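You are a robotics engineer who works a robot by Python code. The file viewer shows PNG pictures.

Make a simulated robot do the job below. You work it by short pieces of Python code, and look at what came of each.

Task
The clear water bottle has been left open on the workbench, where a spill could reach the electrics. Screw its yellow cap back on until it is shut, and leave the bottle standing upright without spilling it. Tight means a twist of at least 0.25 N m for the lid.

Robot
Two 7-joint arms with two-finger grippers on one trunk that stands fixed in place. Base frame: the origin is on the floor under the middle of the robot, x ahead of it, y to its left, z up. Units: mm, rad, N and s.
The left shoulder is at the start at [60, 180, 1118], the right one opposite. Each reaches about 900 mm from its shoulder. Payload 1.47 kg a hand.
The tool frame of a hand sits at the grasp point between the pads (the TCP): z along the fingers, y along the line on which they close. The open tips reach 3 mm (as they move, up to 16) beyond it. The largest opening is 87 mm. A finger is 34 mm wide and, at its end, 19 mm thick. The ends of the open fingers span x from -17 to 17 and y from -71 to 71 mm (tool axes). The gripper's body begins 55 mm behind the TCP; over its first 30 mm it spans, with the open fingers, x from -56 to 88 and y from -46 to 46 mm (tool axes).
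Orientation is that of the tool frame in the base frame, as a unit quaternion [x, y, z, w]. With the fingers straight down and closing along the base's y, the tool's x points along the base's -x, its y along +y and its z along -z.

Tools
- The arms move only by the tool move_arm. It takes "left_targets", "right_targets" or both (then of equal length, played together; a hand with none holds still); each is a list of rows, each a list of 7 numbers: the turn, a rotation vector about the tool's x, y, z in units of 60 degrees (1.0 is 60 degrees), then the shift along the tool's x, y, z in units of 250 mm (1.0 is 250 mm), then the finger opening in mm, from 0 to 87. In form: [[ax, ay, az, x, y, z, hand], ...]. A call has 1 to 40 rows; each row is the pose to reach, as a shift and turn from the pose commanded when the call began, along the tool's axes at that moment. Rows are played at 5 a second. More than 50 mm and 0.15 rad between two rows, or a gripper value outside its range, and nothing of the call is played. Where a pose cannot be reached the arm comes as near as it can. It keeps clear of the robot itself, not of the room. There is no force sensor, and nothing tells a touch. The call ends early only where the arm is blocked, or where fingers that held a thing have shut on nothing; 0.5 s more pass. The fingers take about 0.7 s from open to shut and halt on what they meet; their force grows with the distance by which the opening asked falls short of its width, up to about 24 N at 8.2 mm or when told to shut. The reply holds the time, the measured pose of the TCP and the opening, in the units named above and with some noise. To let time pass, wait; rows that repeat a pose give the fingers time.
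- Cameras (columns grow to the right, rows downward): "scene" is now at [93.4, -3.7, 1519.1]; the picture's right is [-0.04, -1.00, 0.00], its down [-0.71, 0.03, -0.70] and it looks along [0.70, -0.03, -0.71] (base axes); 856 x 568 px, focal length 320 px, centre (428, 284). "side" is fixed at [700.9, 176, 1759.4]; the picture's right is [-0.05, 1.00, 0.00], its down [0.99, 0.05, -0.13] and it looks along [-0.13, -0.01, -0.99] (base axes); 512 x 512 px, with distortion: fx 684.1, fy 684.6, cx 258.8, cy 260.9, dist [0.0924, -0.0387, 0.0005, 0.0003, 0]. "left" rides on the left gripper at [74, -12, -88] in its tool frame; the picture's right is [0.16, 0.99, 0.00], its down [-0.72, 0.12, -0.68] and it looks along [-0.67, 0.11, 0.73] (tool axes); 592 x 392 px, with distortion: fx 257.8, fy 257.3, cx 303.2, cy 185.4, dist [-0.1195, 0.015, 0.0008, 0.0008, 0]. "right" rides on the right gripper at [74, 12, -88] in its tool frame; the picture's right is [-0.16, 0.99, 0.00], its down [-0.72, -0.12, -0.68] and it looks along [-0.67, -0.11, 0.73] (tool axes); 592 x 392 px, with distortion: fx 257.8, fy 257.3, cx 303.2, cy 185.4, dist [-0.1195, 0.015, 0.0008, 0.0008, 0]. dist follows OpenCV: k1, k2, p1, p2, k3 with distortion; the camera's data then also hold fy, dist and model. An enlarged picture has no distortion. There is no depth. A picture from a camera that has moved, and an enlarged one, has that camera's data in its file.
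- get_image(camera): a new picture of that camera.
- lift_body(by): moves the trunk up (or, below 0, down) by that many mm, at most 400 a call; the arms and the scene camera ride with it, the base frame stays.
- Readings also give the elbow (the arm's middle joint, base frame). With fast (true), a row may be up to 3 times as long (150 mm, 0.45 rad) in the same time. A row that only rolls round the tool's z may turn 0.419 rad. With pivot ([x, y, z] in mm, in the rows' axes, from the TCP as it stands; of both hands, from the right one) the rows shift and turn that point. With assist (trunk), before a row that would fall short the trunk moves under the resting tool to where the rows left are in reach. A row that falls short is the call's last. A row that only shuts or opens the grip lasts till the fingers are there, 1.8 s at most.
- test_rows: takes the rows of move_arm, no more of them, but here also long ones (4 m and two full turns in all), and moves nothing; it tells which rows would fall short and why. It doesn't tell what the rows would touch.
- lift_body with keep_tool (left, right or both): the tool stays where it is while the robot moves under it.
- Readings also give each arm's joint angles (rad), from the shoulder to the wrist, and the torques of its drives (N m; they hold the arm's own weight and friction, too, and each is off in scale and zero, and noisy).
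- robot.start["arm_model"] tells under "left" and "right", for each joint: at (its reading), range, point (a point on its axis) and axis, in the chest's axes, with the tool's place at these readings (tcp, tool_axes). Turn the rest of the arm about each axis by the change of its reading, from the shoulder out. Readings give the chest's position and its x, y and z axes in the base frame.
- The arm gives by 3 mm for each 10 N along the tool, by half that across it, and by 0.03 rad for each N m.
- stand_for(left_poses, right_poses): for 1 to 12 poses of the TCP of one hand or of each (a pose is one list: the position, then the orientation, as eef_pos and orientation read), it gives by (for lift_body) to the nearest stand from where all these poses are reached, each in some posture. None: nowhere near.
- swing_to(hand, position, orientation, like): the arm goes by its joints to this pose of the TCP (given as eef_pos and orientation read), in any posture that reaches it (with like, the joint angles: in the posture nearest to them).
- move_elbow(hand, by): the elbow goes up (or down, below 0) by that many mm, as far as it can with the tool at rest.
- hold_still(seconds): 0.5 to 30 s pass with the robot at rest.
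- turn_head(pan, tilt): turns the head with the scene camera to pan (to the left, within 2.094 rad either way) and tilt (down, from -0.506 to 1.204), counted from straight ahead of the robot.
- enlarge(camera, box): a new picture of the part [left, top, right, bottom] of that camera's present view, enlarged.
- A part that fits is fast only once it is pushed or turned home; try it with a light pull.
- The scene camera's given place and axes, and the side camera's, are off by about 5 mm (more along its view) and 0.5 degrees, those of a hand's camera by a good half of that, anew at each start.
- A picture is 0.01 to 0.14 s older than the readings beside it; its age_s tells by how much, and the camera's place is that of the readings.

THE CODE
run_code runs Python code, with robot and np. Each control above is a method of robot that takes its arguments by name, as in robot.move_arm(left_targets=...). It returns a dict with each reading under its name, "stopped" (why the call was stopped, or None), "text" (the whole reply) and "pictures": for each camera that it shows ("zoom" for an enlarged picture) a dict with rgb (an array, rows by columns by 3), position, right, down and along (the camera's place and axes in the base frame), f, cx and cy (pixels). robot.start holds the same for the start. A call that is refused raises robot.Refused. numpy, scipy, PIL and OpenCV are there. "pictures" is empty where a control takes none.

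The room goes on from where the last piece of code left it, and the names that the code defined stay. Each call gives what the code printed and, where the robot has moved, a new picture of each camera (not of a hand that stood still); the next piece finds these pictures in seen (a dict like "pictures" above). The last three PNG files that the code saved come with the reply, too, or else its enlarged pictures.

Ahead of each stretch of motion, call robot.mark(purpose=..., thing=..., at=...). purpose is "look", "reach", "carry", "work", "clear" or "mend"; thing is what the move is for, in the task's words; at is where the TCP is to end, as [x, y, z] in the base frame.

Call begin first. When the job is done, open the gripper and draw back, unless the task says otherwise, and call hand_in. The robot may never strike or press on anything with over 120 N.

Request:
begin()

```text
The code runs in /workdir/runs/start0.
t: 0.0
left_eef_pos: [510.0, 389.7, 1183.9]
left_orientation: [0.0, 1.0, 0.0, 0.0]
left_width: 87.0
left_joint angles: [0.208, 0.25, -0.035, 1.518, -0.344, 1.304, -0.162]
left_joint torques: [-3.93, -14.6, 2.22, -5.08, 0.02, -0.1, 0.04]
left_elbow: [184.7, 322.7, 1430.9]
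right_eef_pos: [503.9, -48.9, 1159.5]
right_orientation: [0.0, 1.0, 0.0, 0.0]
right_width: 86.8
right_joint angles: [-0.637, 0.433, -0.274, 1.698, -0.229, 1.168, 0.485]
right_joint torques: [-7.23, -15.12, 2.53, -9.68, -0.02, -0.09, -0.15]
right_elbow: [213.3, -192.7, 1448.1]
trunk travel left (down, up): [-117.0, 113.0]
chest position: [30.6, -0.5, 1118.5]
chest axes: [[1.0, -0.0002, 0.0], [0.0002, 1.0, 0.0], [0.0, 0.0, 1.0]]
head pan, tilt: [-0.044, 0.792]
at 0 s; pictures: scene, right, left, side
```

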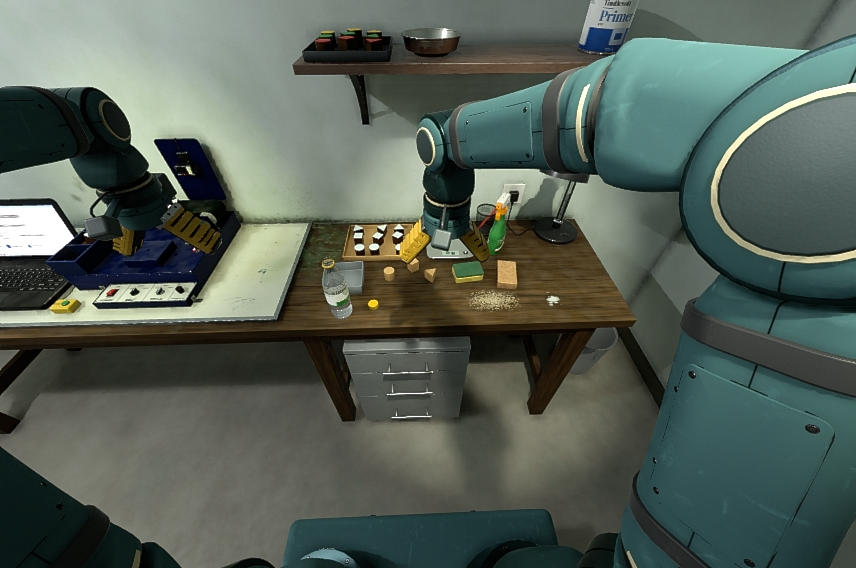

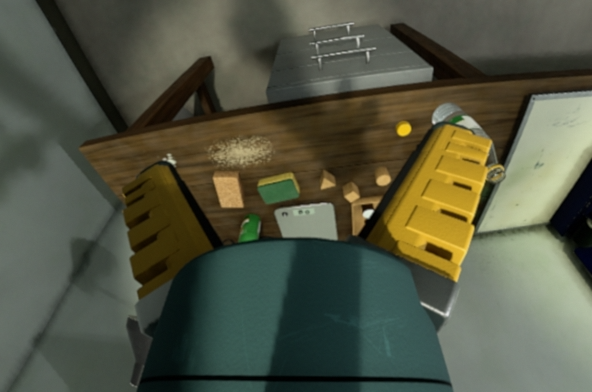

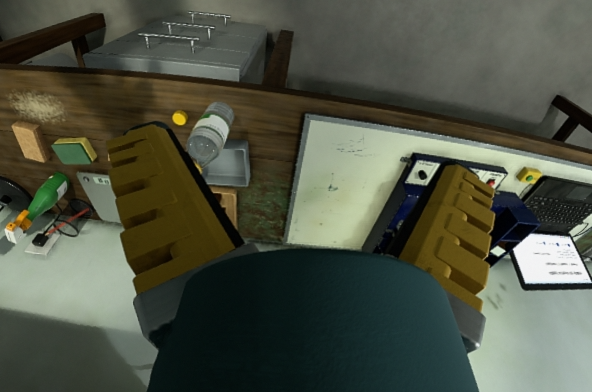

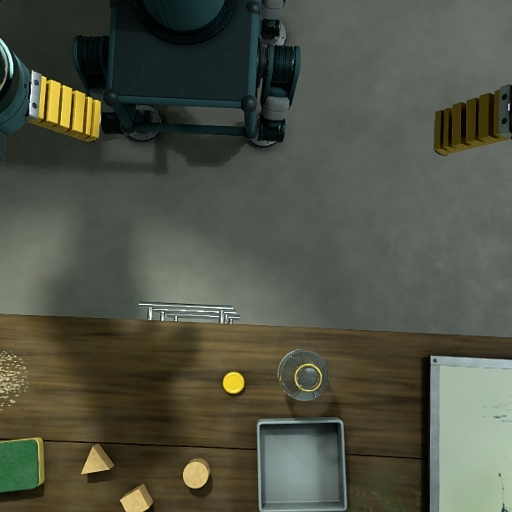

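```python
import json
s=robot.start
print(s.keys())
for k,v in s['pictures'].items():
    print(k,{a:b for a,b in v.items() if a!='rgb'})
print(s['arm_model'])
z1=robot.enlarge(camera='scene',box=[300,240,400,330])
z2=robot.enlarge(camera='side',box=[210,320,350,430])
z3=robot.enlarge(camera='left',box=[150,80,270,200])
for z in (z1,z2,z3):
    print({a:b for a,b in z['pictures']['zoom'].items() if a!='rgb'}, z['pictures']['zoom']['rgb'].shape)
```

```text
dict_keys(['stopped', 'text', 't', 'left_eef_pos', 'left_orientation', 'left_width', 'left_joint angles', 'left_joint torques', 'left_elbow', 'right_eef_pos', 'right_orientation', 'right_width', 'right_joint angles', 'right_joint torques', 'right_elbow', 'trunk travel left (down, up)', 'chest position', 'chest axes', 'head pan, tilt', 'pictures', 'arm_model'])
scene {'position': array([  93.4,   -3.7, 1519.1]), 'right': array([-0.0437, -0.999 ,  0.    ]), 'down': array([-0.7112,  0.0311, -0.7023]), 'along': array([ 0.7017, -0.0307, -0.7118]), 'f': 320.1, 'cx': 428.0, 'cy': 284.0, 'age_s': 0.019}
right {'position': array([ 429.7,  -35.9, 1247.5]), 'right': array([0.1588, 0.9873, 0.001 ]), 'down': array([ 0.724 , -0.1172,  0.6799]), 'along': array([ 0.6713, -0.1072, -0.7333]), 'f': 257.8, 'cx': 303.2, 'cy': 185.4, 'fy': 257.3, 'dist': array([-0.1195,  0.015 ,  0.0008,  0.0008,  0.    ]), 'model': 'radial', 'age_s': 0.027}
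left {'position': array([ 436.9,  377.6, 1271.1]), 'right': array([-0.1558,  0.9878, -0.    ]), 'down': array([0.7246, 0.1142, 0.6797]), 'along': array([ 0.6714,  0.1059, -0.7335]), 'f': 257.8, 'cx': 303.2, 'cy': 185.4, 'fy': 257.3, 'dist': array([-0.1195,  0.015 ,  0.0008,  0.0008,  0.    ]), 'model': 'radial', 'age_s': 0.023}
side {'position': array([ 700.9,  176. , 1759.4]), 'right': array([-0.0487,  0.9988,  0.    ]), 'down': array([ 0.9908,  0.0483, -0.1261]), 'along': array([-0.1259, -0.0061, -0.992 ]), 'f': 684.1, 'cx': 258.8, 'cy': 260.9, 'fy': 684.6, 'dist': array([ 0.0924, -0.0387,  0.0005,  0.0003,  0.    ]), 'model': 'radial', 'age_s': 0.058}
{'left': {'at': [0.20839, 0.24888, -0.03491, 1.51844, -0.34348, 1.30324, -0.16232], 'range': [[-2.25147, 2.25147], [-1.46608, 2.05949], [-2.56563, 2.56563], [0.03491, 2.56563], [-2.86234, 2.86234], [-2.00713, 2.00713], [-3.00197, 3.00197]], 'point': [[30.0, 122.9, -155.6], [30.0, 179.7, 0.0], [56.3, 221.2, 97.5], [153.0, 323.2, 313.4], [262.5, 353.9, 319.0], [480.0, 389.5, 258.6], [480.0, 389.5, 188.6]], 'axis': [[0.0, 0.3429, 0.9394], [-0.2069, 0.919, -0.3355], [-0.2409, -0.3802, -0.893], [-0.2399, 0.9149, -0.3248], [-0.9518, -0.1557, 0.2644], [-0.1614, 0.9869, 0.0], [0.0, 0.0, 1.0]], 'slides': [False, False, False, False, False, False, False], 'tcp': [480.0, 389.5, 66.2], 'tool_axes': [[-1.0, 0.0003, 0.0], [0.0003, 1.0, 0.0], [0.0, 0.0, -1.0]]}, 'right': {'at': [-0.63757, 0.43214, -0.27349, 1.69786, -0.22916, 1.1685, 0.48607], 'range': [[-2.25147, 2.25147], [-1.46608, 2.05949], [-2.56563, 2.56563], [0.03491, 2.56563], [-2.86234, 2.86234], [-2.00713, 2.00713], [-3.00197, 3.00197]], 'point': [[30.0, -122.9, -155.6], [30.0, -179.7, 0.0], [66.8, -188.1, 102.5], [184.9, -191.9, 331.3], [289.0, -146.6, 322.8], [475.0, -48.4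, 233.4], [474.9, -48.4, 163.4]], 'axis': [[0.0, 0.3429, -0.9394], [-0.5953, 0.7548, 0.2755], [0.3366, -0.0771, 0.9385], [-0.376, 0.9027, 0.2091], [0.8137, 0.4296, -0.3916], [-0.4669, 0.8843, 0.0], [0.0, 0.0, -1.0]], 'slides': [False, False, False, False, False, False, False], 'tcp': [474.9, -48.4, 41.0], 'tool_axes': [[-1.0, 0.0003, 0.0], [0.0003, 1.0, 0.0], [0.0, 0.0, -1.0]]}}
{'position': array([  93.4,   -3.7, 1519.1]), 'right': array([-0.0437, -0.999 ,  0.    ]), 'down': array([-0.7112,  0.0311, -0.7023]), 'along': array([ 0.7017, -0.0307, -0.7118]), 'f': 2020.2, 'cx': 920.3, 'cy': 277.7, 'age_s': 0.019} (568, 856, 3)
{'position': array([ 700.9,  176. , 1759.4]), 'right': array([-0.0487,  0.9988,  0.    ]), 'down': array([ 0.9908,  0.0483, -0.1261]), 'along': array([-0.1259, -0.0061, -0.992 ]), 'f': 2507.8, 'cx': 178.5, 'cy': -160.0, 'age_s': 0.058} (512, 512, 3)
{'position': array([ 436.9,  377.6, 1271.1]), 'right': array([-0.1558,  0.9878, -0.    ]), 'down': array([0.7246, 0.1142, 0.6797]), 'along': array([ 0.6714,  0.1059, -0.7335]), 'f': 786.3, 'cx': 597.5, 'cy': 346.0, 'age_s': 0.023} (393, 592, 3)
at 0 s; pictures: 002_zoom.png, 003_zoom.png, 004_zoom.png
```

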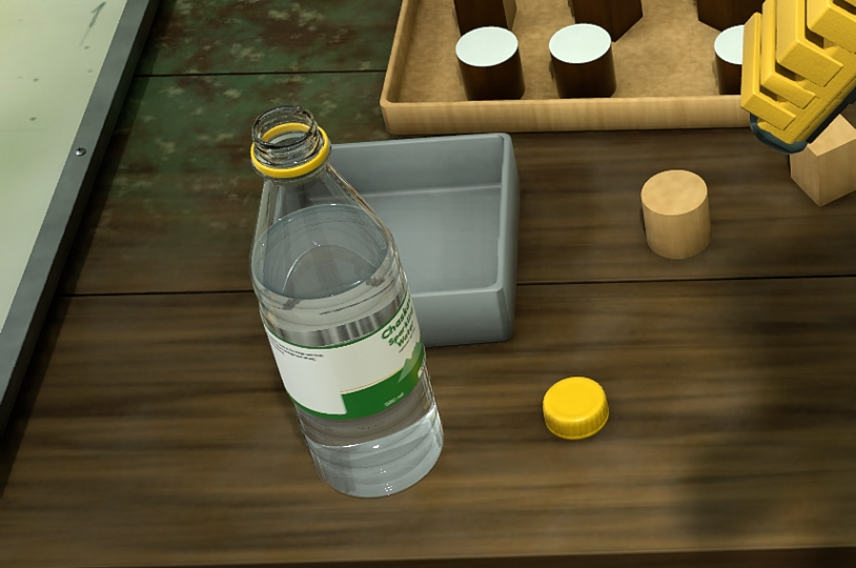

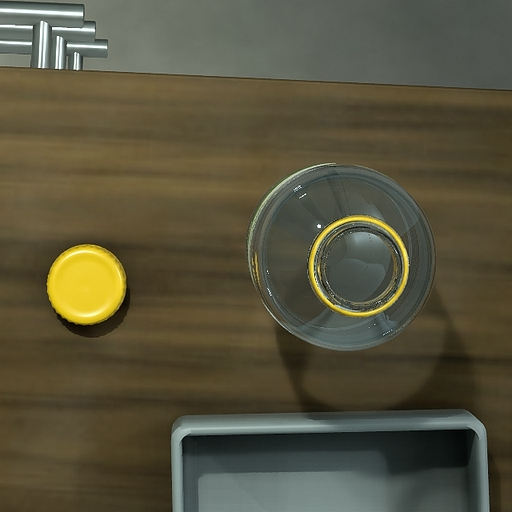

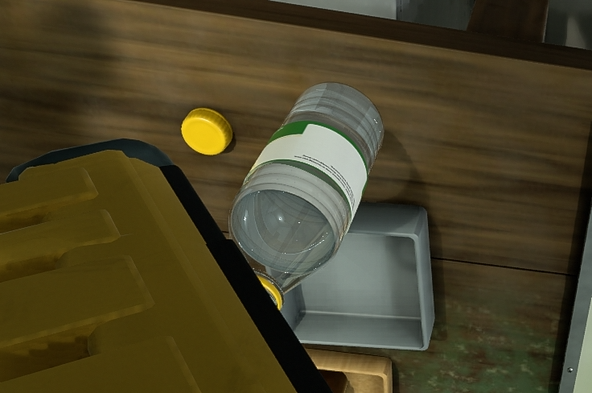

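```python
import cv2
from PIL import Image
from scipy.spatial.transform import Rotation as R
def ray(c,u,v):
    if 'dist' in c and c.get('dist') is not None:
        K=np.array([[c['f'],0,c['cx']],[0,c['fy'],c['cy']],[0,0,1.]])
        x,y=cv2.undistortPoints(np.array([[[u,v]]],float),K,np.array(c['dist'],float))[0,0]
    else:
        x=(u-c['cx'])/c['f'];y=(v-c['cy'])/c['f']
    d=x*np.array(c['right'])+y*np.array(c['down'])+np.array(c['along'])
    return np.array(c['position'],float),d/np.linalg.norm(d)
def proj(c,P):
    P=np.atleast_2d(np.array(P,float))-c['position']
    x=P@c['right'];y=P@c['down'];z=P@c['along']
    x=x/z;y=y/z
    if 'dist' in c and c.get('dist') is not None:
        k1,k2,p1,p2,k3=c['dist'];r2=x*x+y*y
        k=1+k1*r2+k2*r2**2+k3*r2**3
        x,y=x*k+2*p1*x*y+p2*(r2+2*x*x),y*k+p1*(r2+2*y*y)+2*p2*x*y
    return np.stack([c['cx']+c['f']*x,c['cy']+c.get('fy',c['f'])*y],1)
def tri(rs):
    A=np.zeros((3,3));b=np.zeros(3)
    for o,d in rs:
        M=np.eye(3)-np.outer(d,d);A+=M;b+=M@o
    p=np.linalg.solve(A,b)
    return p,[np.round((np.eye(3)-np.outer(d,d))@(o-p),1) for o,d in rs]
def atz(r,z):
    o,d=r;return o+d*(z-o[2])/d[2]
def zoom(cam,box):
    return robot.enlarge(camera=cam,box=box)['pictures']['zoom']
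def yellow(rgb):
    h=cv2.cvtColor(rgb,cv2.COLOR_RGB2HSV)
    return ((h[...,0]>17)&(h[...,0]<35)&(h[...,1]>150)&(h[...,2]>130)).astype(np.uint8)
Z1,Z2,Z3=[z['pictures']['zoom'] for z in (z1,z2,z3)]
print('cap top',tri([ray(Z1,575,401),ray(Z2,86,284),ray(Z3,204,134)]))
print('ring',tri([ray(Z1,290,150),ray(Z2,358.5,266)]))
print('mouth',tri([ray(Z1,285,127),ray(Z2,361,267)]))
Z4=zoom('right',[380,90,520,200])
Z5=zoom('scene',[310,248,350,282])
Z6=zoom('side',[270,340,340,410])
for z in (Z4,Z5,Z6):
    print({a:b for a,b in z.items() if a!='rgb'})
```

```text
cap top (array([751.62274396, 141.09335931, 762.76816049]), [array([ 5.4, -3.3,  4.1]), array([-0.3,  1.1, -0.1]), array([-5.1,  2.2, -4.1])])
ring (array([732.20390756, 232.64167107, 957.97150136]), [array([ 0.5, -1.7, -0.1]), array([-0.5,  1.7,  0.1])])
mouth (array([732.07894463, 232.19547736, 970.6619589 ]), [array([ 0.6, -2. , -0.1]), array([-0.6,  2. ,  0.1])])
{'position': array([ 429.7,  -35.9, 1247.5]), 'right': array([0.1588, 0.9873, 0.001 ]), 'down': array([ 0.724 , -0.1172,  0.6799]), 'along': array([ 0.6713, -0.1072, -0.7333]), 'f': 819.8, 'cx': -214.1, 'cy': 341.9, 'age_s': 0.027}
{'position': array([  93.4,   -3.7, 1519.1]), 'right': array([-0.0437, -0.999 ,  0.    ]), 'down': array([-0.7112,  0.0311, -0.7023]), 'along': array([ 0.7017, -0.0307, -0.7118]), 'f': 5121.7, 'cx': 1996.0, 'cy': 588.0, 'age_s': 0.019}
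{'position': array([ 700.9,  176. , 1759.4]), 'right': array([-0.0487,  0.9988,  0.    ]), 'down': array([ 0.9908,  0.0483, -0.1261]), 'along': array([-0.1259, -0.0061, -0.992 ]), 'f': 5015.4, 'cx': -81.9, 'cy': -576.7, 'age_s': 0.058}
at 0 s; pictures: 005_zoom.png, 006_zoom.png, 007_zoom.png
```

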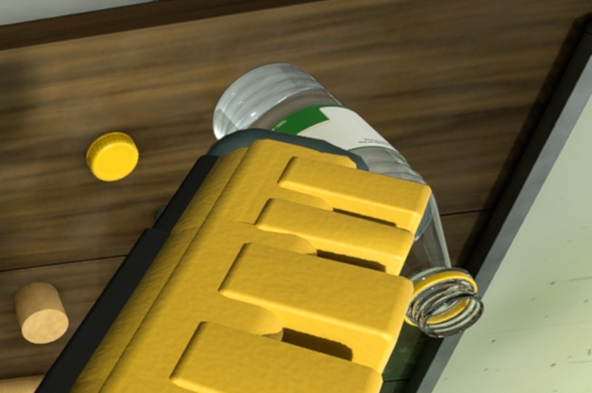

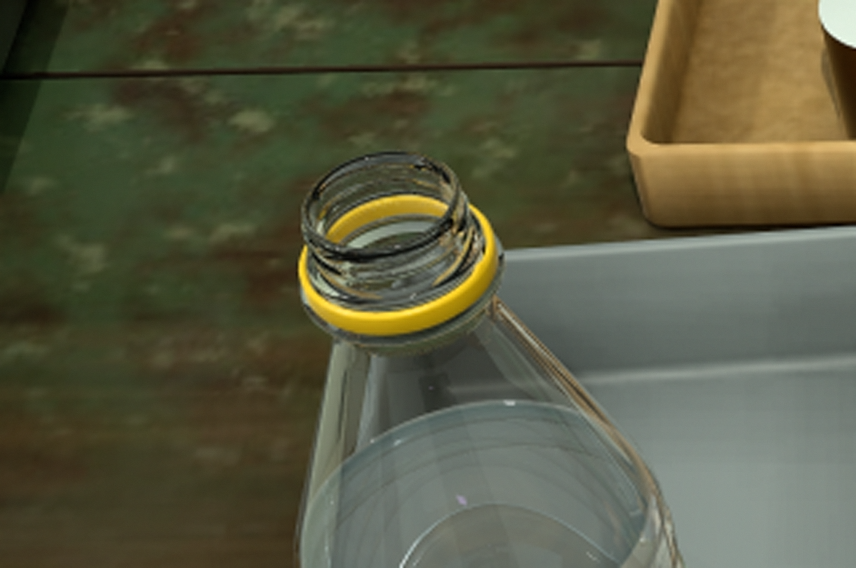

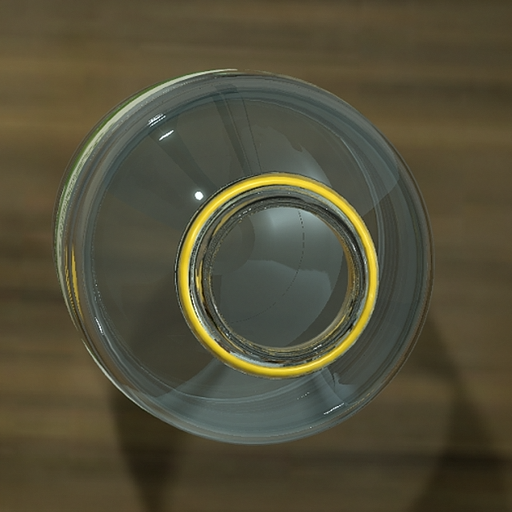

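```python
from scipy.optimize import least_squares
P0=s['pictures']
obs={ # point: list of (camname, camdict, u, v)
'cap':[('scene',Z1,575,401),('side',Z2,86,284),('left',Z3,204,134),('right',Z4,114,160)],
'ring':[('scene',Z5,399,262),('side',Z6,278.5,275),('right',Z4,441,296)],
'mouth':[('scene',Z5,384,207),('side',Z6,283,277),('right',Z4,451,314)],
'cyl':[('scene',Z1,674,192),('side',P0['side'],196,474),('right',Z4,45,326)],
'wb':[('scene',P0['scene'],277,319.5),('side',P0['side'],430.5,356),('left',P0['left'],304.5,113)],
}
cams=['scene','side','left','right']
def corr(c,x):
    Rm=R.from_rotvec(x[3:6]).as_matrix()
    d=dict(c);d['position']=np.array(c['position'])+x[:3]
    for k in('right','down','along'):d[k]=Rm@np.array(c[k])
    return d
names=list(obs)
def res(x):
    r=[]
    for i,c in enumerate(cams):
        sp,sr=(5,0.0087) if i<2 else (3,0.005)
        r+=list(x[6*i:6*i+3]/sp*1.7)+list(x[6*i+3:6*i+6]/sr*1.7)
    for j,n in enumerate(names):
        P=x[24+3*j:27+3*j]
        for cn,c,u,v in obs[n]:
            i=cams.index(cn)
            e=(proj(corr(c,x[6*i:6*i+6]),P)[0]-[u,v])/c['f']*np.linalg.norm(P-c['position'])
            r+=list(e/(0.6 if c['f']>700 else 1.5))
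    return np.array(r)
x0=np.concatenate([np.zeros(24)]+[tri([ray(c,u,v) for _,c,u,v in obs[n]])[0] for n in names])
sol=least_squares(res,x0)
print(sol.cost);print(np.round(sol.x[:24].reshape(4,6),4))
for j,n in enumerate(names):print(n,np.round(x0[24+3*j:27+3*j],1),np.round(sol.x[24+3*j:27+3*j],1))
def qdown(yaw):
    return (R.from_euler('z',yaw)*R.from_quat([0,1,0,0]))
for p in ([751,141,760],[756,141,757],[732,232,965],[732,232,1010]):
    for yaw in (0,1.5,2.9):
        try:
            r=robot.stand_for(left_poses=[p+list(qdown(yaw).as_quat())]);print(p,yaw,r['text'])
        except Exception as e:print(e)
print(robot.stand_for(right_poses=[[751,141,760,0,1,0,0]])['text'])
print(robot.stand_for(right_poses=[[732,232,965,0,1,0,0]])['text'])
```

```text
9.281112285952437
[[-2.3528e+00  1.5360e-01 -3.4849e+00 -2.3000e-03  8.2000e-03  4.3000e-03]
 [-1.9148e+00  1.2771e+00  1.2011e+00 -3.4000e-03 -4.0000e-04  2.0000e-03]
 [ 2.6200e-01 -3.1620e-01  8.4370e-01 -7.0000e-04 -1.1000e-03 -7.0000e-04]
 [ 1.2572e+00 -2.1080e-01  1.0800e-02  2.2000e-03  1.6000e-03 -1.8000e-03]]
cap [751.7 140.2 759.2] [750.6 139.6 754.4]
ring [731.6 233.5 950.5] [729.7 234.6 944.4]
mouth [732.1 233.  962. ] [730.6 233.8 955.7]
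cyl [875.1  94.6 786.6] [875.6  94.6 777.2]
wb [697.9 419.5 767.6] [697.2 421.2 755.6]
[751, 141, 760] 0 by: None
[751, 141, 760] 1.5 by: None
[751, 141, 760] 2.9 by: None
[756, 141, 757] 0 by: None
[756, 141, 757] 1.5 by: None
[756, 141, 757] 2.9 by: None
[732, 232, 965] 0 by: None
[732, 232, 965] 1.5 by: None
[732, 232, 965] 2.9 by: None
[732, 232, 1010] 0 by: None
[732, 232, 1010] 1.5 by: None
[732, 232, 1010] 2.9 by: None
by: None
by: None
at 0 s; pictures: scene, side
```

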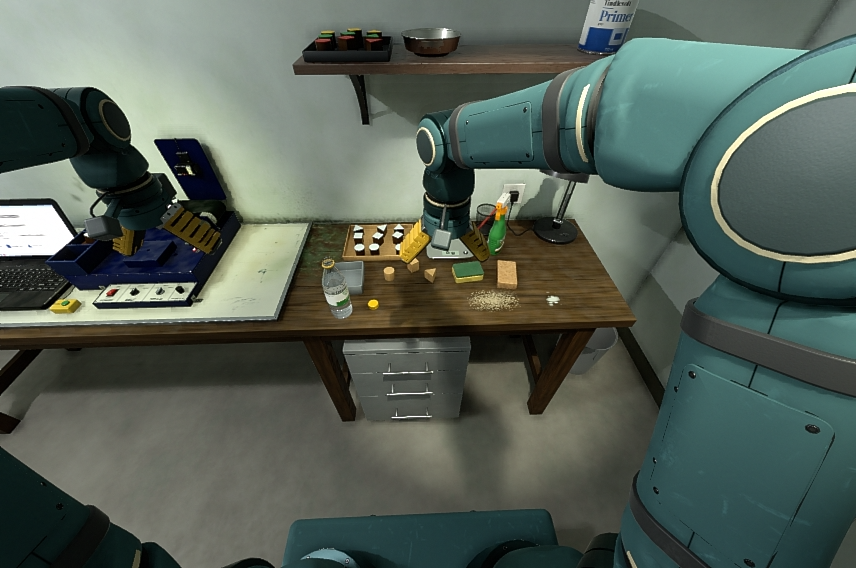

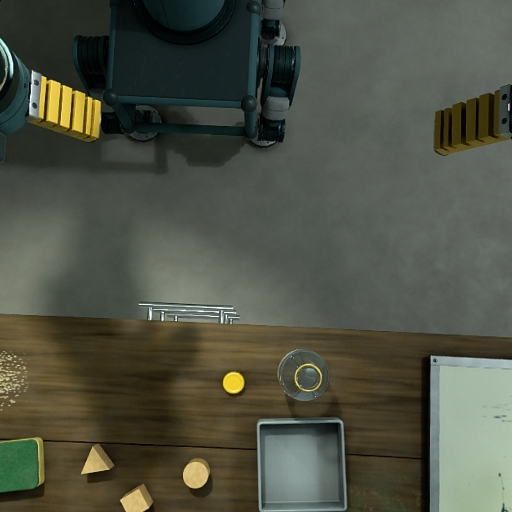

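```python
AM=s['arm_model']
def fk(hand,q,chest):
    m=AM[hand];T=np.eye(4);pts=[]
    for i in range(7):
        a=np.array(m['axis'][i]);a/=np.linalg.norm(a);p=np.array(m['point'][i])
        pts.append(T[:3,:3]@p+T[:3,3]+chest)
        Rm=R.from_rotvec(a*(q[i]-m['at'][i])).as_matrix()
        Ti=np.eye(4);Ti[:3,:3]=Rm;Ti[:3,3]=p-Rm@p
        T=T@Ti
    return T[:3,:3]@np.array(m['tcp'])+T[:3,3]+chest, R.from_matrix(T[:3,:3]@np.array(m['tool_axes']).T),np.array(pts)
ch=np.array(s['chest position'])
print(fk('left',s['left_joint angles'],ch)[0])
for q4 in (0.035,0.1,0.2,0.3,0.4,0.5,0.6,0.8):
    q=list(s['left_joint angles']);q[3]=q4
    pts=fk('left',q,ch)[2];print(q4,np.linalg.norm(pts[5]-pts[1]))
for z,y in ((750,141),(955,233),(1000,233)):
    for x in (660,680,700,710,720,730,740):
        print(x,y,z,robot.stand_for(left_poses=[[x,y,z,0,1,0,0]])['text'])
def rowto(p0,R0,p,Rt,w):
    return list((R0.inv()*Rt).as_rotvec()/(np.pi/3))+list(R0.inv().apply(np.array(p,float)-p0)/250)+[w]
pL=np.array(s['left_eef_pos']);RL=R.from_quat(s['left_orientation'])
for p in ([751,140,750],[731,233,955]):
    print(robot.test_rows(left_targets=[rowto(pL,RL,p,qdown(0),87)])['text'])
```

```text
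[ 510.73042865  388.86047538 1184.3762072 ]
0.035 701.2923991959482
0.1 702.9633041932028
0.2 704.0860998459966
0.3 703.451803284501
0.4 701.0620073951126
0.5 696.9227138313707
0.6 691.0443188054487
0.8 674.1336244220703
660 141 750 by: -100.0
680 141 750 by: -100.0
700 141 750 by: -100.0
710 141 750 by: -100.0
720 141 750 by: -100.0
730 141 750 by: None
740 141 750 by: None
660 233 955 by: 0.0
680 233 955 by: 0.0
700 233 955 by: 0.0
710 233 955 by: 0.0
720 233 955 by: 0.0
730 233 955 by: None
740 233 955 by: None
660 233 1000 by: 0.0
680 233 1000 by: 0.0
700 233 1000 by: 0.0
710 233 1000 by: 0.0
720 233 1000 by: 0.0
730 233 1000 by: None
740 233 1000 by: None
left hand would fall short: row 1 (row 1: the arm is stretched; short by 13.0 mm and 0.0 rad; the last pose is in reach with the trunk moved by -50.0 mm; with assist the robot looks for a place from which the rows are in reach)
every row is in reach
at 0 s; pictures: scene, side
```

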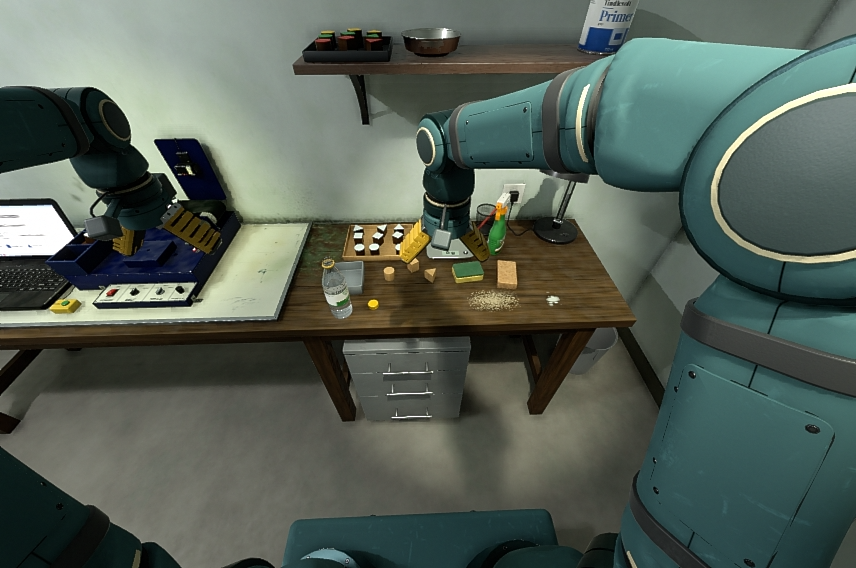

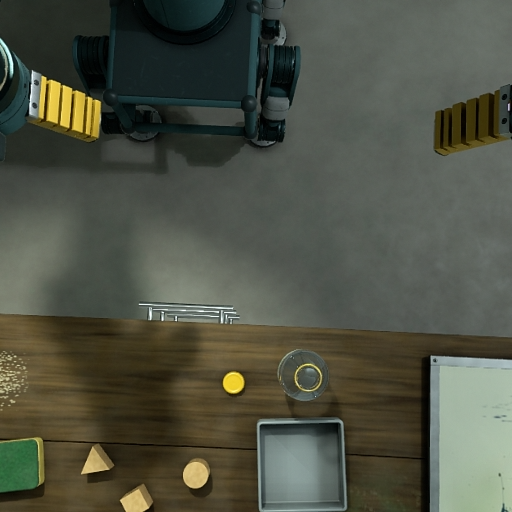

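```python
G1=zoom('scene',[50,110,260,270])
G2=zoom('scene',[370,100,530,280])
G3=zoom('side',[0,20,160,180])
def draw(c,p,Rt,name):
    im=c['rgb'].copy()
    for zz,rad in ((0,16),(-55,46),(-85,46),(-120,46),(-192,46)):
        a=np.linspace(0,2*np.pi,40)
        P=p+Rt.apply(np.stack([rad*np.cos(a),rad*np.sin(a),zz+0*a],1))
        for u,v in proj(c,P):cv2.circle(im,(int(u),int(v)),1,(255,0,0),-1)
    Image.fromarray(im).save(name)
pR=np.array(s['right_eef_pos']);RR=R.from_quat(s['right_orientation'])
draw(corr(G1,sol.x[:6]),pL,RL,'g1.png');draw(corr(G2,sol.x[:6]),pR,RR,'g2.png');draw(corr(G3,sol.x[6:12]),pR,RR,'g3.png')
```

```text
at 0 s; pictures: g1.png, g2.png, g3.png
```

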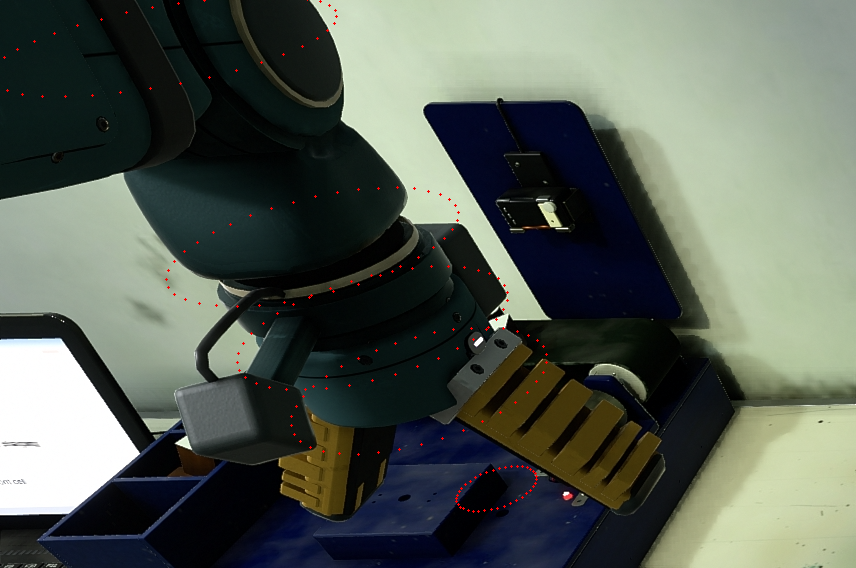

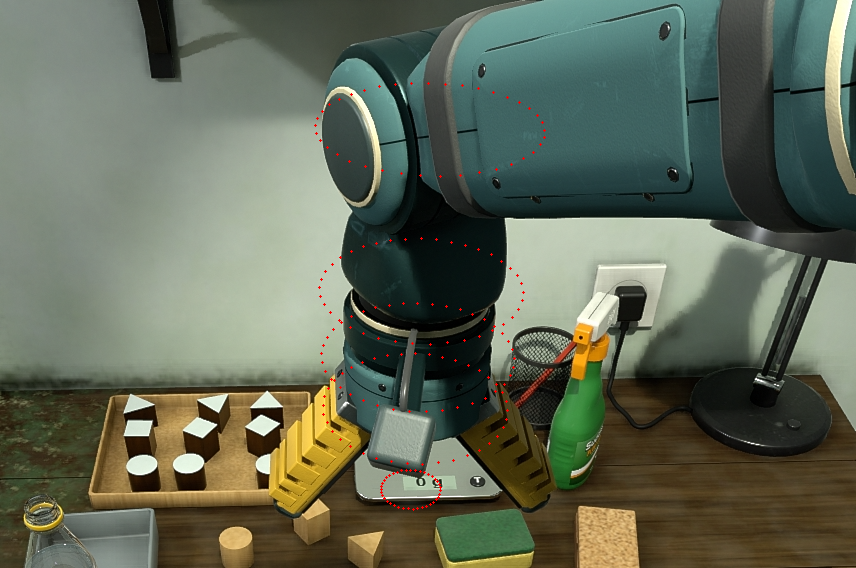

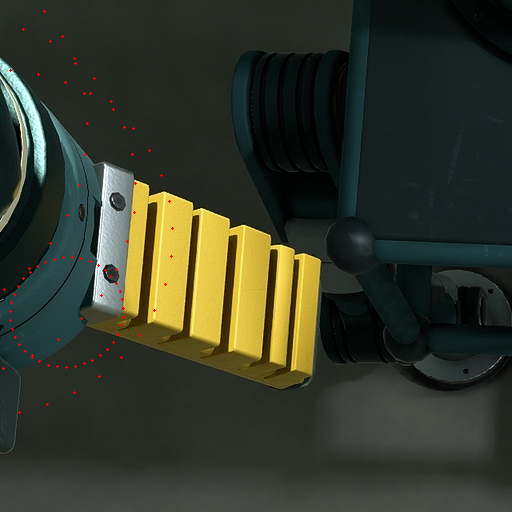

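```python
G4=zoom('scene',[392,212,446,268])
G5=zoom('scene',[358,292,390,316])
G6=zoom('left',[160,104,200,132])
for z in (G4,G5,G6):
    print({a:b for a,b in z.items() if a in('f','cx','cy')})
```

```text
{'f': 3246.8, 'cx': 519.3, 'cy': 730.3}
{'f': 5121.7, 'cx': 1292.0, 'cy': -36.0}
{'f': 2964.7, 'cx': 1775.3, 'cy': 1007.6}
at 0 s; pictures: 050_zoom.png, 051_zoom.png, 052_zoom.png
```

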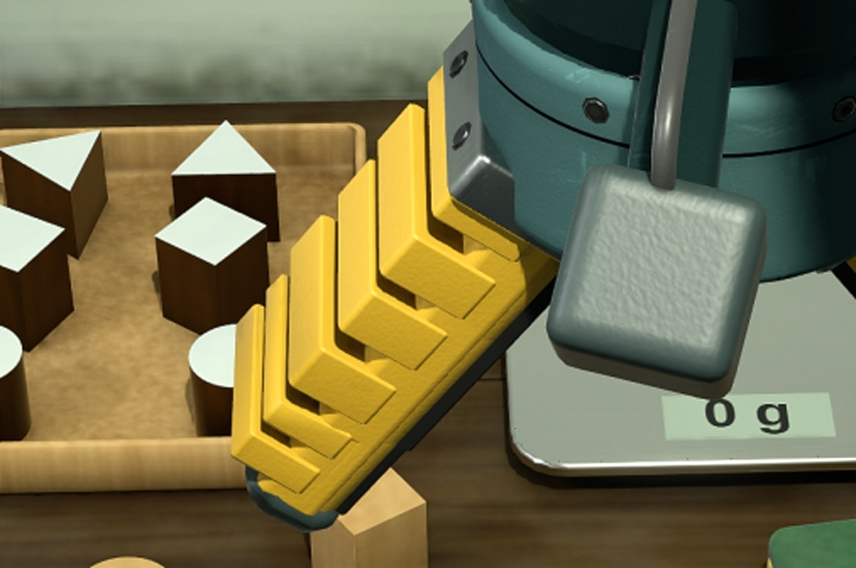

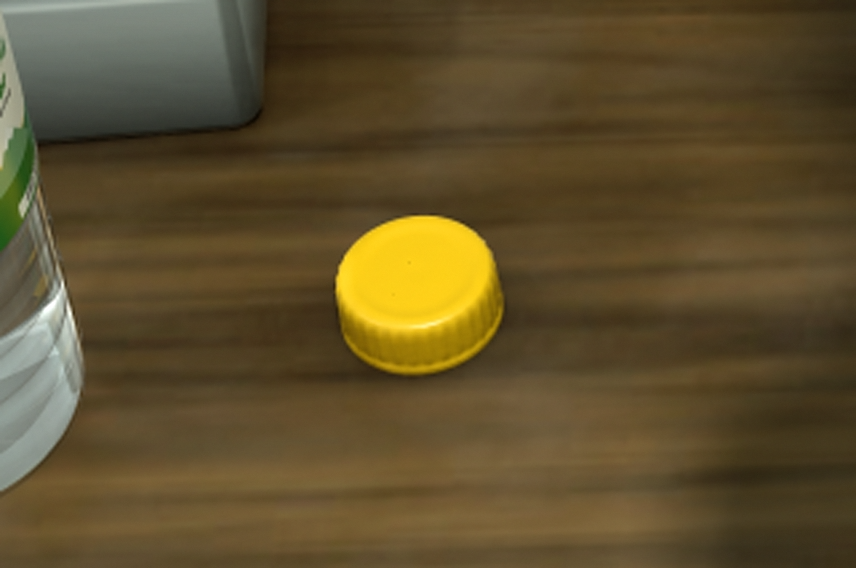

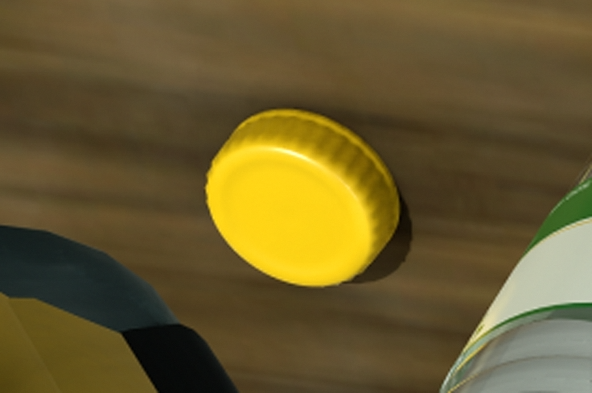

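```python
def onplane_tool(c,u,v,p,Rt,xt):
    o,d=ray(c,u,v);o=Rt.inv().apply(o-p);d=Rt.inv().apply(d)
    return o+d*(xt-o[0])/d[0]
c=corr(G4,sol.x[:6])
for uv in ((338,518),(412,450),(548,312),(250,500),(245,465),(415,238),(485,160)):
    print(uv,np.round(onplane_tool(c,*uv,pR,RR,16),1))
for uv in ((168,127),(243,243),(442,166),(398,256)):
    print('L',uv,np.round(onplane_tool(P0['left'],*uv,pL,RL,16),1),np.round(onplane_tool(P0['left'],*uv,pL,RL,-16),1))
def outline(c,seed=None,smin=140,vmin=95):
    h=cv2.cvtColor(c['rgb'],cv2.COLOR_RGB2HSV)
    m=((h[...,0]>19)&(h[...,0]<35)&(h[...,1]>smin)&(h[...,2]>vmin)).astype(np.uint8)
    m=cv2.morphologyEx(m,cv2.MORPH_OPEN,np.ones((3,3),np.uint8))
    cs,_=cv2.findContours(m,cv2.RETR_EXTERNAL,cv2.CHAIN_APPROX_NONE)
    if seed is None:k=max(cs,key=cv2.contourArea)
    else:k=max(cs,key=lambda k:cv2.pointPolygonTest(k,seed,True))
    return k[:,0,:].astype(float)
def caphull(c,P,r,h,ax=None):
    a=np.linspace(0,2*np.pi,90,endpoint=False);pts=[]
    for dz,dr in ((0,-2.2),(-0.6,-1.1),(-1.8,-0.5),(-h+1.2,0),(-h,0)):
        Q=np.stack([(r+dr)*np.cos(a),(r+dr)*np.sin(a),dz+0*a],1)
        if ax is not None:Q=ax.apply(Q)
        pts.append(Q+P)
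    uv=proj(c,np.concatenate(pts))
    idx=cv2.convexHull(uv.astype(np.float32),returnPoints=False)[:,0]
    return uv[idx]
def sdist(H,pts):
    A=H;B=np.roll(H,-1,0);e=B-A;n=np.stack([e[:,1],-e[:,0]],1);n/=np.linalg.norm(n,axis=1)[:,None]+1e-12
    if (n[0]@(H.mean(0)-A[0]))>0:n=-n
    return ((pts[:,None,:]-A[None])*n[None]).sum(2).max(1)
for c,seed,i in ((G5,(420,290),0),(G6,(300,200),2),(Z2,(86,284),1),(Z4,(114,160),3)):
    pts=outline(c,seed,smin=200)[::3];cc=corr(c,sol.x[6*i:6*i+6])
    f=least_squares(lambda x:sdist(caphull(cc,np.array([x[0],x[1],754.4]),x[2],x[3]),pts),[750,140,16,13],loss='soft_l1',diff_step=1e-4)
    print(np.round(f.x,2),np.std(f.fun))
def Rside(az,pitch):  # tool z at azimuth az, pitched down; camera (tool +x) below
    return R.from_euler('z',np.radians(az))*R.from_euler('y',np.radians(90+pitch))
for az in (30,40,50):
  for pitch in (0,8,15):
    d=np.array([np.cos(np.radians(az)),np.sin(np.radians(az)),0])
    B=np.array([731,233,850+95.])
    rows=[rowto(pR,RR,[540,0,950+95],Rside(30,50),87),rowto(pR,RR,B-100*d,Rside(az,pitch),87),rowto(pR,RR,B-6*d,Rside(az,pitch),87)]
    print(az,pitch,robot.test_rows(right_targets=rows)['text'])
```

```text
(338, 518) [16.  58.5  1.8]
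(412, 450) [ 16.   46.1 -12.5]
(548, 312) [ 16.   24.4 -40. ]
(250, 500) [16.  72.7 -2.6]
(245, 465) [ 16.   73.  -10.1]
(415, 238) [ 16.   44.7 -54.8]
(485, 160) [ 16.   34.  -68.9]
L (168, 127) [ 16.  -57.2   0.2] [-16.  -82.5  49.1]
L (243, 243) [ 16.  -18.8 -49.3] [-16.  -22.5 -28. ]
L (442, 166) [16. 58. -2.] [-16.   97.4  45.7]
L (398, 256) [ 16.   23.6 -49.3] [-16.   43.6 -28. ]
[752.   140.23  15.81  12.33] 0.6432990735367924
[752.38 138.9   15.9   12.19] 0.6305694079985639
[752.63 139.01  14.03   9.35] 1.9591161504889458
[752.62 139.96  14.73  14.48] 1.6170388187660916
30 0 every row is in reach
30 8 every row is in reach
30 15 every row is in reach
40 0 every row is in reach
40 8 every row is in reach
40 15 every row is in reach
50 0 every row is in reach
50 8 every row is in reach
50 15 every row is in reach
at 0 s; pictures: scene, side
```

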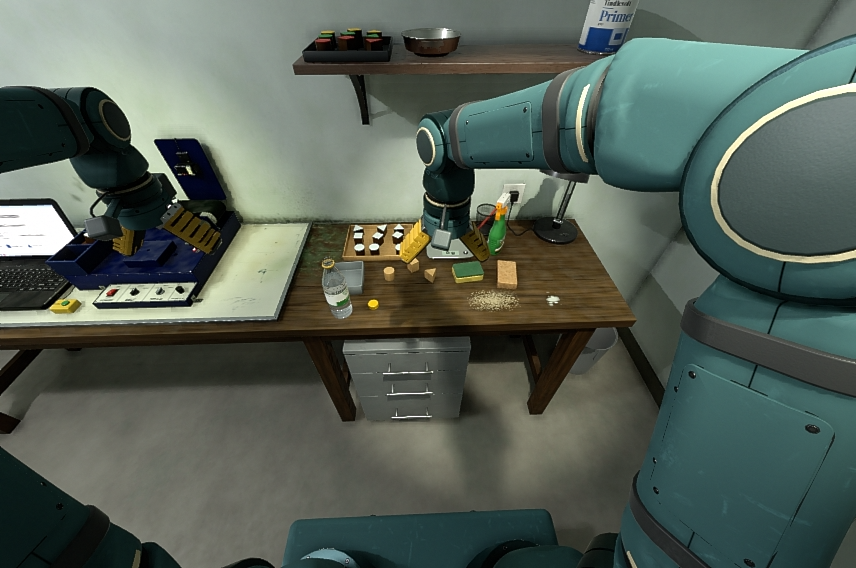

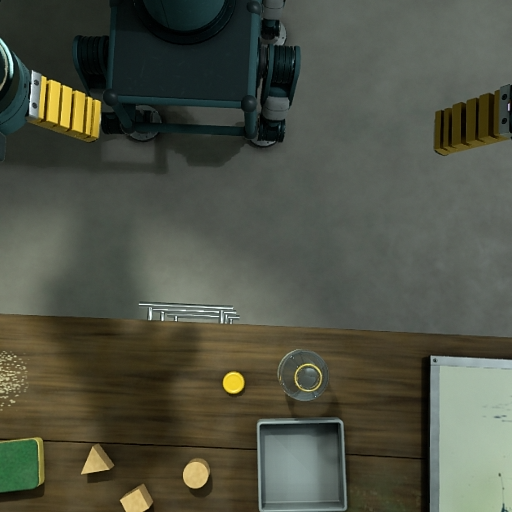

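```python
from scipy.interpolate import CubicSpline,PchipInterpolator
from scipy.spatial.transform import Slerp
def show(r):
    for k in r:
        if k not in('pictures','text','chest axes'):print(k,r[k])
robot.mark(purpose='reach',thing='yellow cap',at=[751,140,759])
r=robot.lift_body(by=-95);show(r)
cmd={h:[np.array(r[h+'_eef_pos']),R.from_quat(r[h+'_orientation']),87] for h in('left','right')}
def ease(n):
    t=np.arange(1,n+1)/n;a=0.22;v=1/(1-a)
    return np.where(t<a,v*t*t/(2*a),np.where(t>1-a,1-v*(1-t)**2/(2*a),v*(t-a/2)))
def curve(W,u):
    W=np.array(W,float);d=np.r_[0,np.cumsum(np.linalg.norm(np.diff(W[:,:3],axis=0),axis=1))];d/=d[-1]
    return PchipInterpolator(d,W)(u)
def handpts(w,sgn=-1):
    th=np.arcsin(w/2/72.);P=[]
    for sg in(1,-1):
        for l in np.linspace(10,86,8):
            for t in(0,19+(86-l)*0.12):
                for x in(-17,0,17):P.append([x,sg*(7+(t-7)*np.cos(th)+l*np.sin(th)),-70+l*np.cos(th)-(t-7)*np.sin(th)])
    for z,rad in((-55,37),(-85,38),(-120,40),(-150,45),(-192,52),(-230,45)):
        for a in np.linspace(0,6.28,24):P.append([rad*np.cos(a),rad*np.sin(a),z])
    for z in(-60,-85,-110):
        for y in(-22,0,22):P.append([-56,y,z])
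    for z in(-75,-120):
        for y in(-18,18):P.append([95,y+12*sgn,z])
    return np.array(P)
def clear(p,Rt,w,B=(731,233.5)):
    Q=p+Rt.apply(handpts(w));rad=np.interp(Q[:,2],[740,890,940,960],[33,33,17,17])
    d=np.hypot(Q[:,0]-B[0],Q[:,1]-B[1])-rad
    return np.hypot(np.maximum(d,0),np.maximum(Q[:,2]-962,0)).min()
n=24;u=ease(n)
pl=curve([cmd['left'][0],[620,200,1015],[712,130,920],[750,136,830]],u)
Lp=[(pl[i],qdown(np.radians(150)*u[i]),87+(48-87)*min(1,u[i]*1.5)) for i in range(n)]
sl=Slerp([0,1],R.concatenate([cmd['right'][1],Rside(35,50)]))
Rp=[(cmd['right'][0]+(np.array([545,0,925])-cmd['right'][0])*u[i],sl(min(u[i],1)),87) for i in range(n)]
print([round(clear(*a)) for a in Lp])
def rows(h,path):return [rowto(cmd[h][0],cmd[h][1],*a) for a in path]
print(robot.test_rows(left_targets=rows('left',Lp),right_targets=rows('right',Rp))['text'])
```

```text
stopped None
t 1.7
left_eef_pos [510.4, 389.2, 1090.8]
left_orientation [0.0, 1.0, 0.0, 0.0]
left_width 87.0
left_joint angles [0.211, 0.248, -0.03, 1.517, -0.346, 1.306, -0.161]
left_joint torques [-3.49, -14.0, 2.12, -4.93, -0.04, -0.19, 0.05]
left_elbow [180.0, 320.8, 1339.5]
right_eef_pos [504.7, -47.8, 1064.6]
right_orientation [0.0, 1.0, 0.0, 0.0]
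right_width 86.8
right_joint angles [-0.639, 0.431, -0.274, 1.696, -0.229, 1.169, 0.485]
right_joint torques [-6.68, -14.41, 2.42, -9.4, -0.09, -0.19, -0.1]
right_elbow [214.7, -192.9, 1355.2]
trunk travel left (down, up) [-22.0, 208.0]
chest position [28.8, -0.2, 1023.0]
head pan, tilt [-0.044, 0.792]
[243, 237, 225, 210, 190, 169, 148, 129, 111, 94, 78, 64, 52, 44, 45, 49, 45, 35, 30, 28, 26, 24, 22, 21]
every row is in reach
at 2 s; pictures: scene, right, left, side
```

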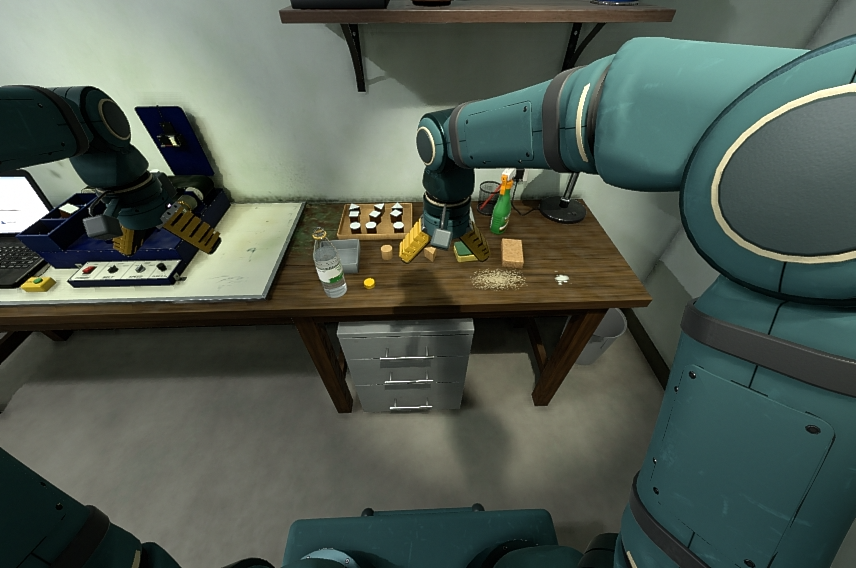

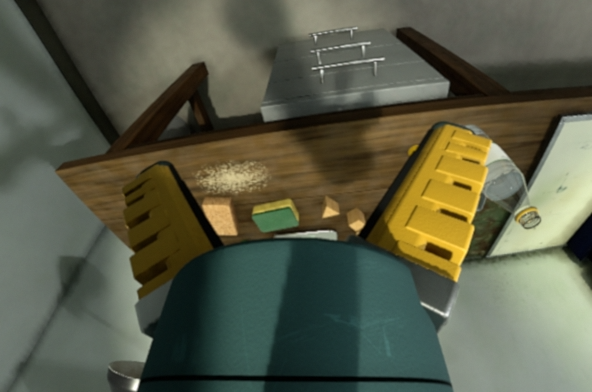

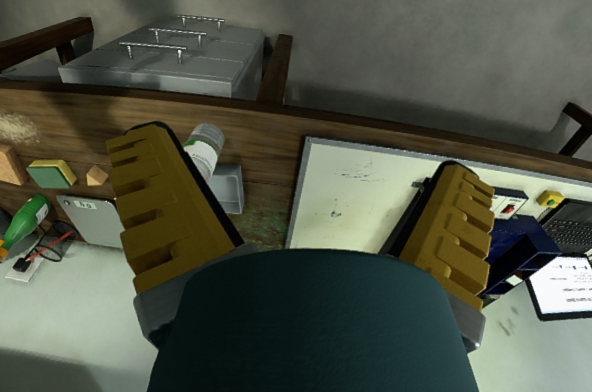

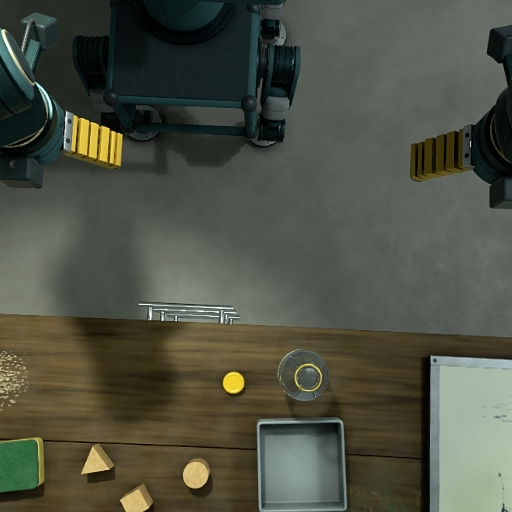

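```python
A1=zoom('right',[500,195,560,240]);A2=zoom('scene',[300,216,345,250]);A3=zoom('scene',[354,272,386,296]);A4=zoom('scene',[285,220,385,305])
def go(L=None,Rr=None,**kw):
    a={}
    if L:a['left_targets']=rows('left',L)
    if Rr:a['right_targets']=rows('right',Rr)
    r=robot.move_arm(**a,**kw)
    if L:cmd['left']=[np.array(L[-1][0],float),L[-1][1],L[-1][2]]
    if Rr:cmd['right']=[np.array(Rr[-1][0],float),Rr[-1][1],Rr[-1][2]]
    return r
r=go(Lp,Rp);print(r['text'])
for h in cmd:print(h,cmd[h][0],cmd[h][1].as_quat())
```

```text
t: 7.3
left_eef_pos: [750.0, 135.7, 828.5]
left_orientation: [0.965, -0.261, 0.0, 0.0]
left_width: 49.7
left_joint angles: [-0.166, 1.326, -0.384, 0.602, 0.026, 1.255, 2.669]
left_joint torques: [-7.82, -25.24, -0.67, -5.54, 0.05, -0.07, 0.04]
left_elbow: [421.4, 153.5, 1090.0]
right_eef_pos: [544.9, -1.5, 922.2]
right_orientation: [-0.282, 0.896, 0.103, 0.326]
right_width: 86.8
right_joint angles: [-0.55, 0.564, -0.298, 2.142, -0.541, -0.119, 0.182]
right_joint torques: [-7.47, -16.42, 2.09, -7.72, -0.06, -0.9, -0.11]
right_elbow: [257.6, -175.8, 1331.7]
left joints allow a turn about the tool's z of: [5.934, -0.349]
right joints allow a turn about the tool's z of: [5.585, -4.363]
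trunk travel left (down, up): [-22.0, 208.0]
chest position: [28.9, -0.3, 1022.9]
chest axes: [[1.0, 0.0, 0.0], [0.0, 1.0, 0.0001], [0.0, -0.0001, 1.0]]
head pan, tilt: [-0.044, 0.792]
left [750. 136. 830.] [-0.96592583  0.25881905  0.          0.        ]
right [545.   0. 925.] [-0.28257102  0.89620078  0.10284744  0.32619041]
at 7 s; pictures: scene, right, left, side, 067_zoom.png, 068_zoom.png, 069_zoom.png
```

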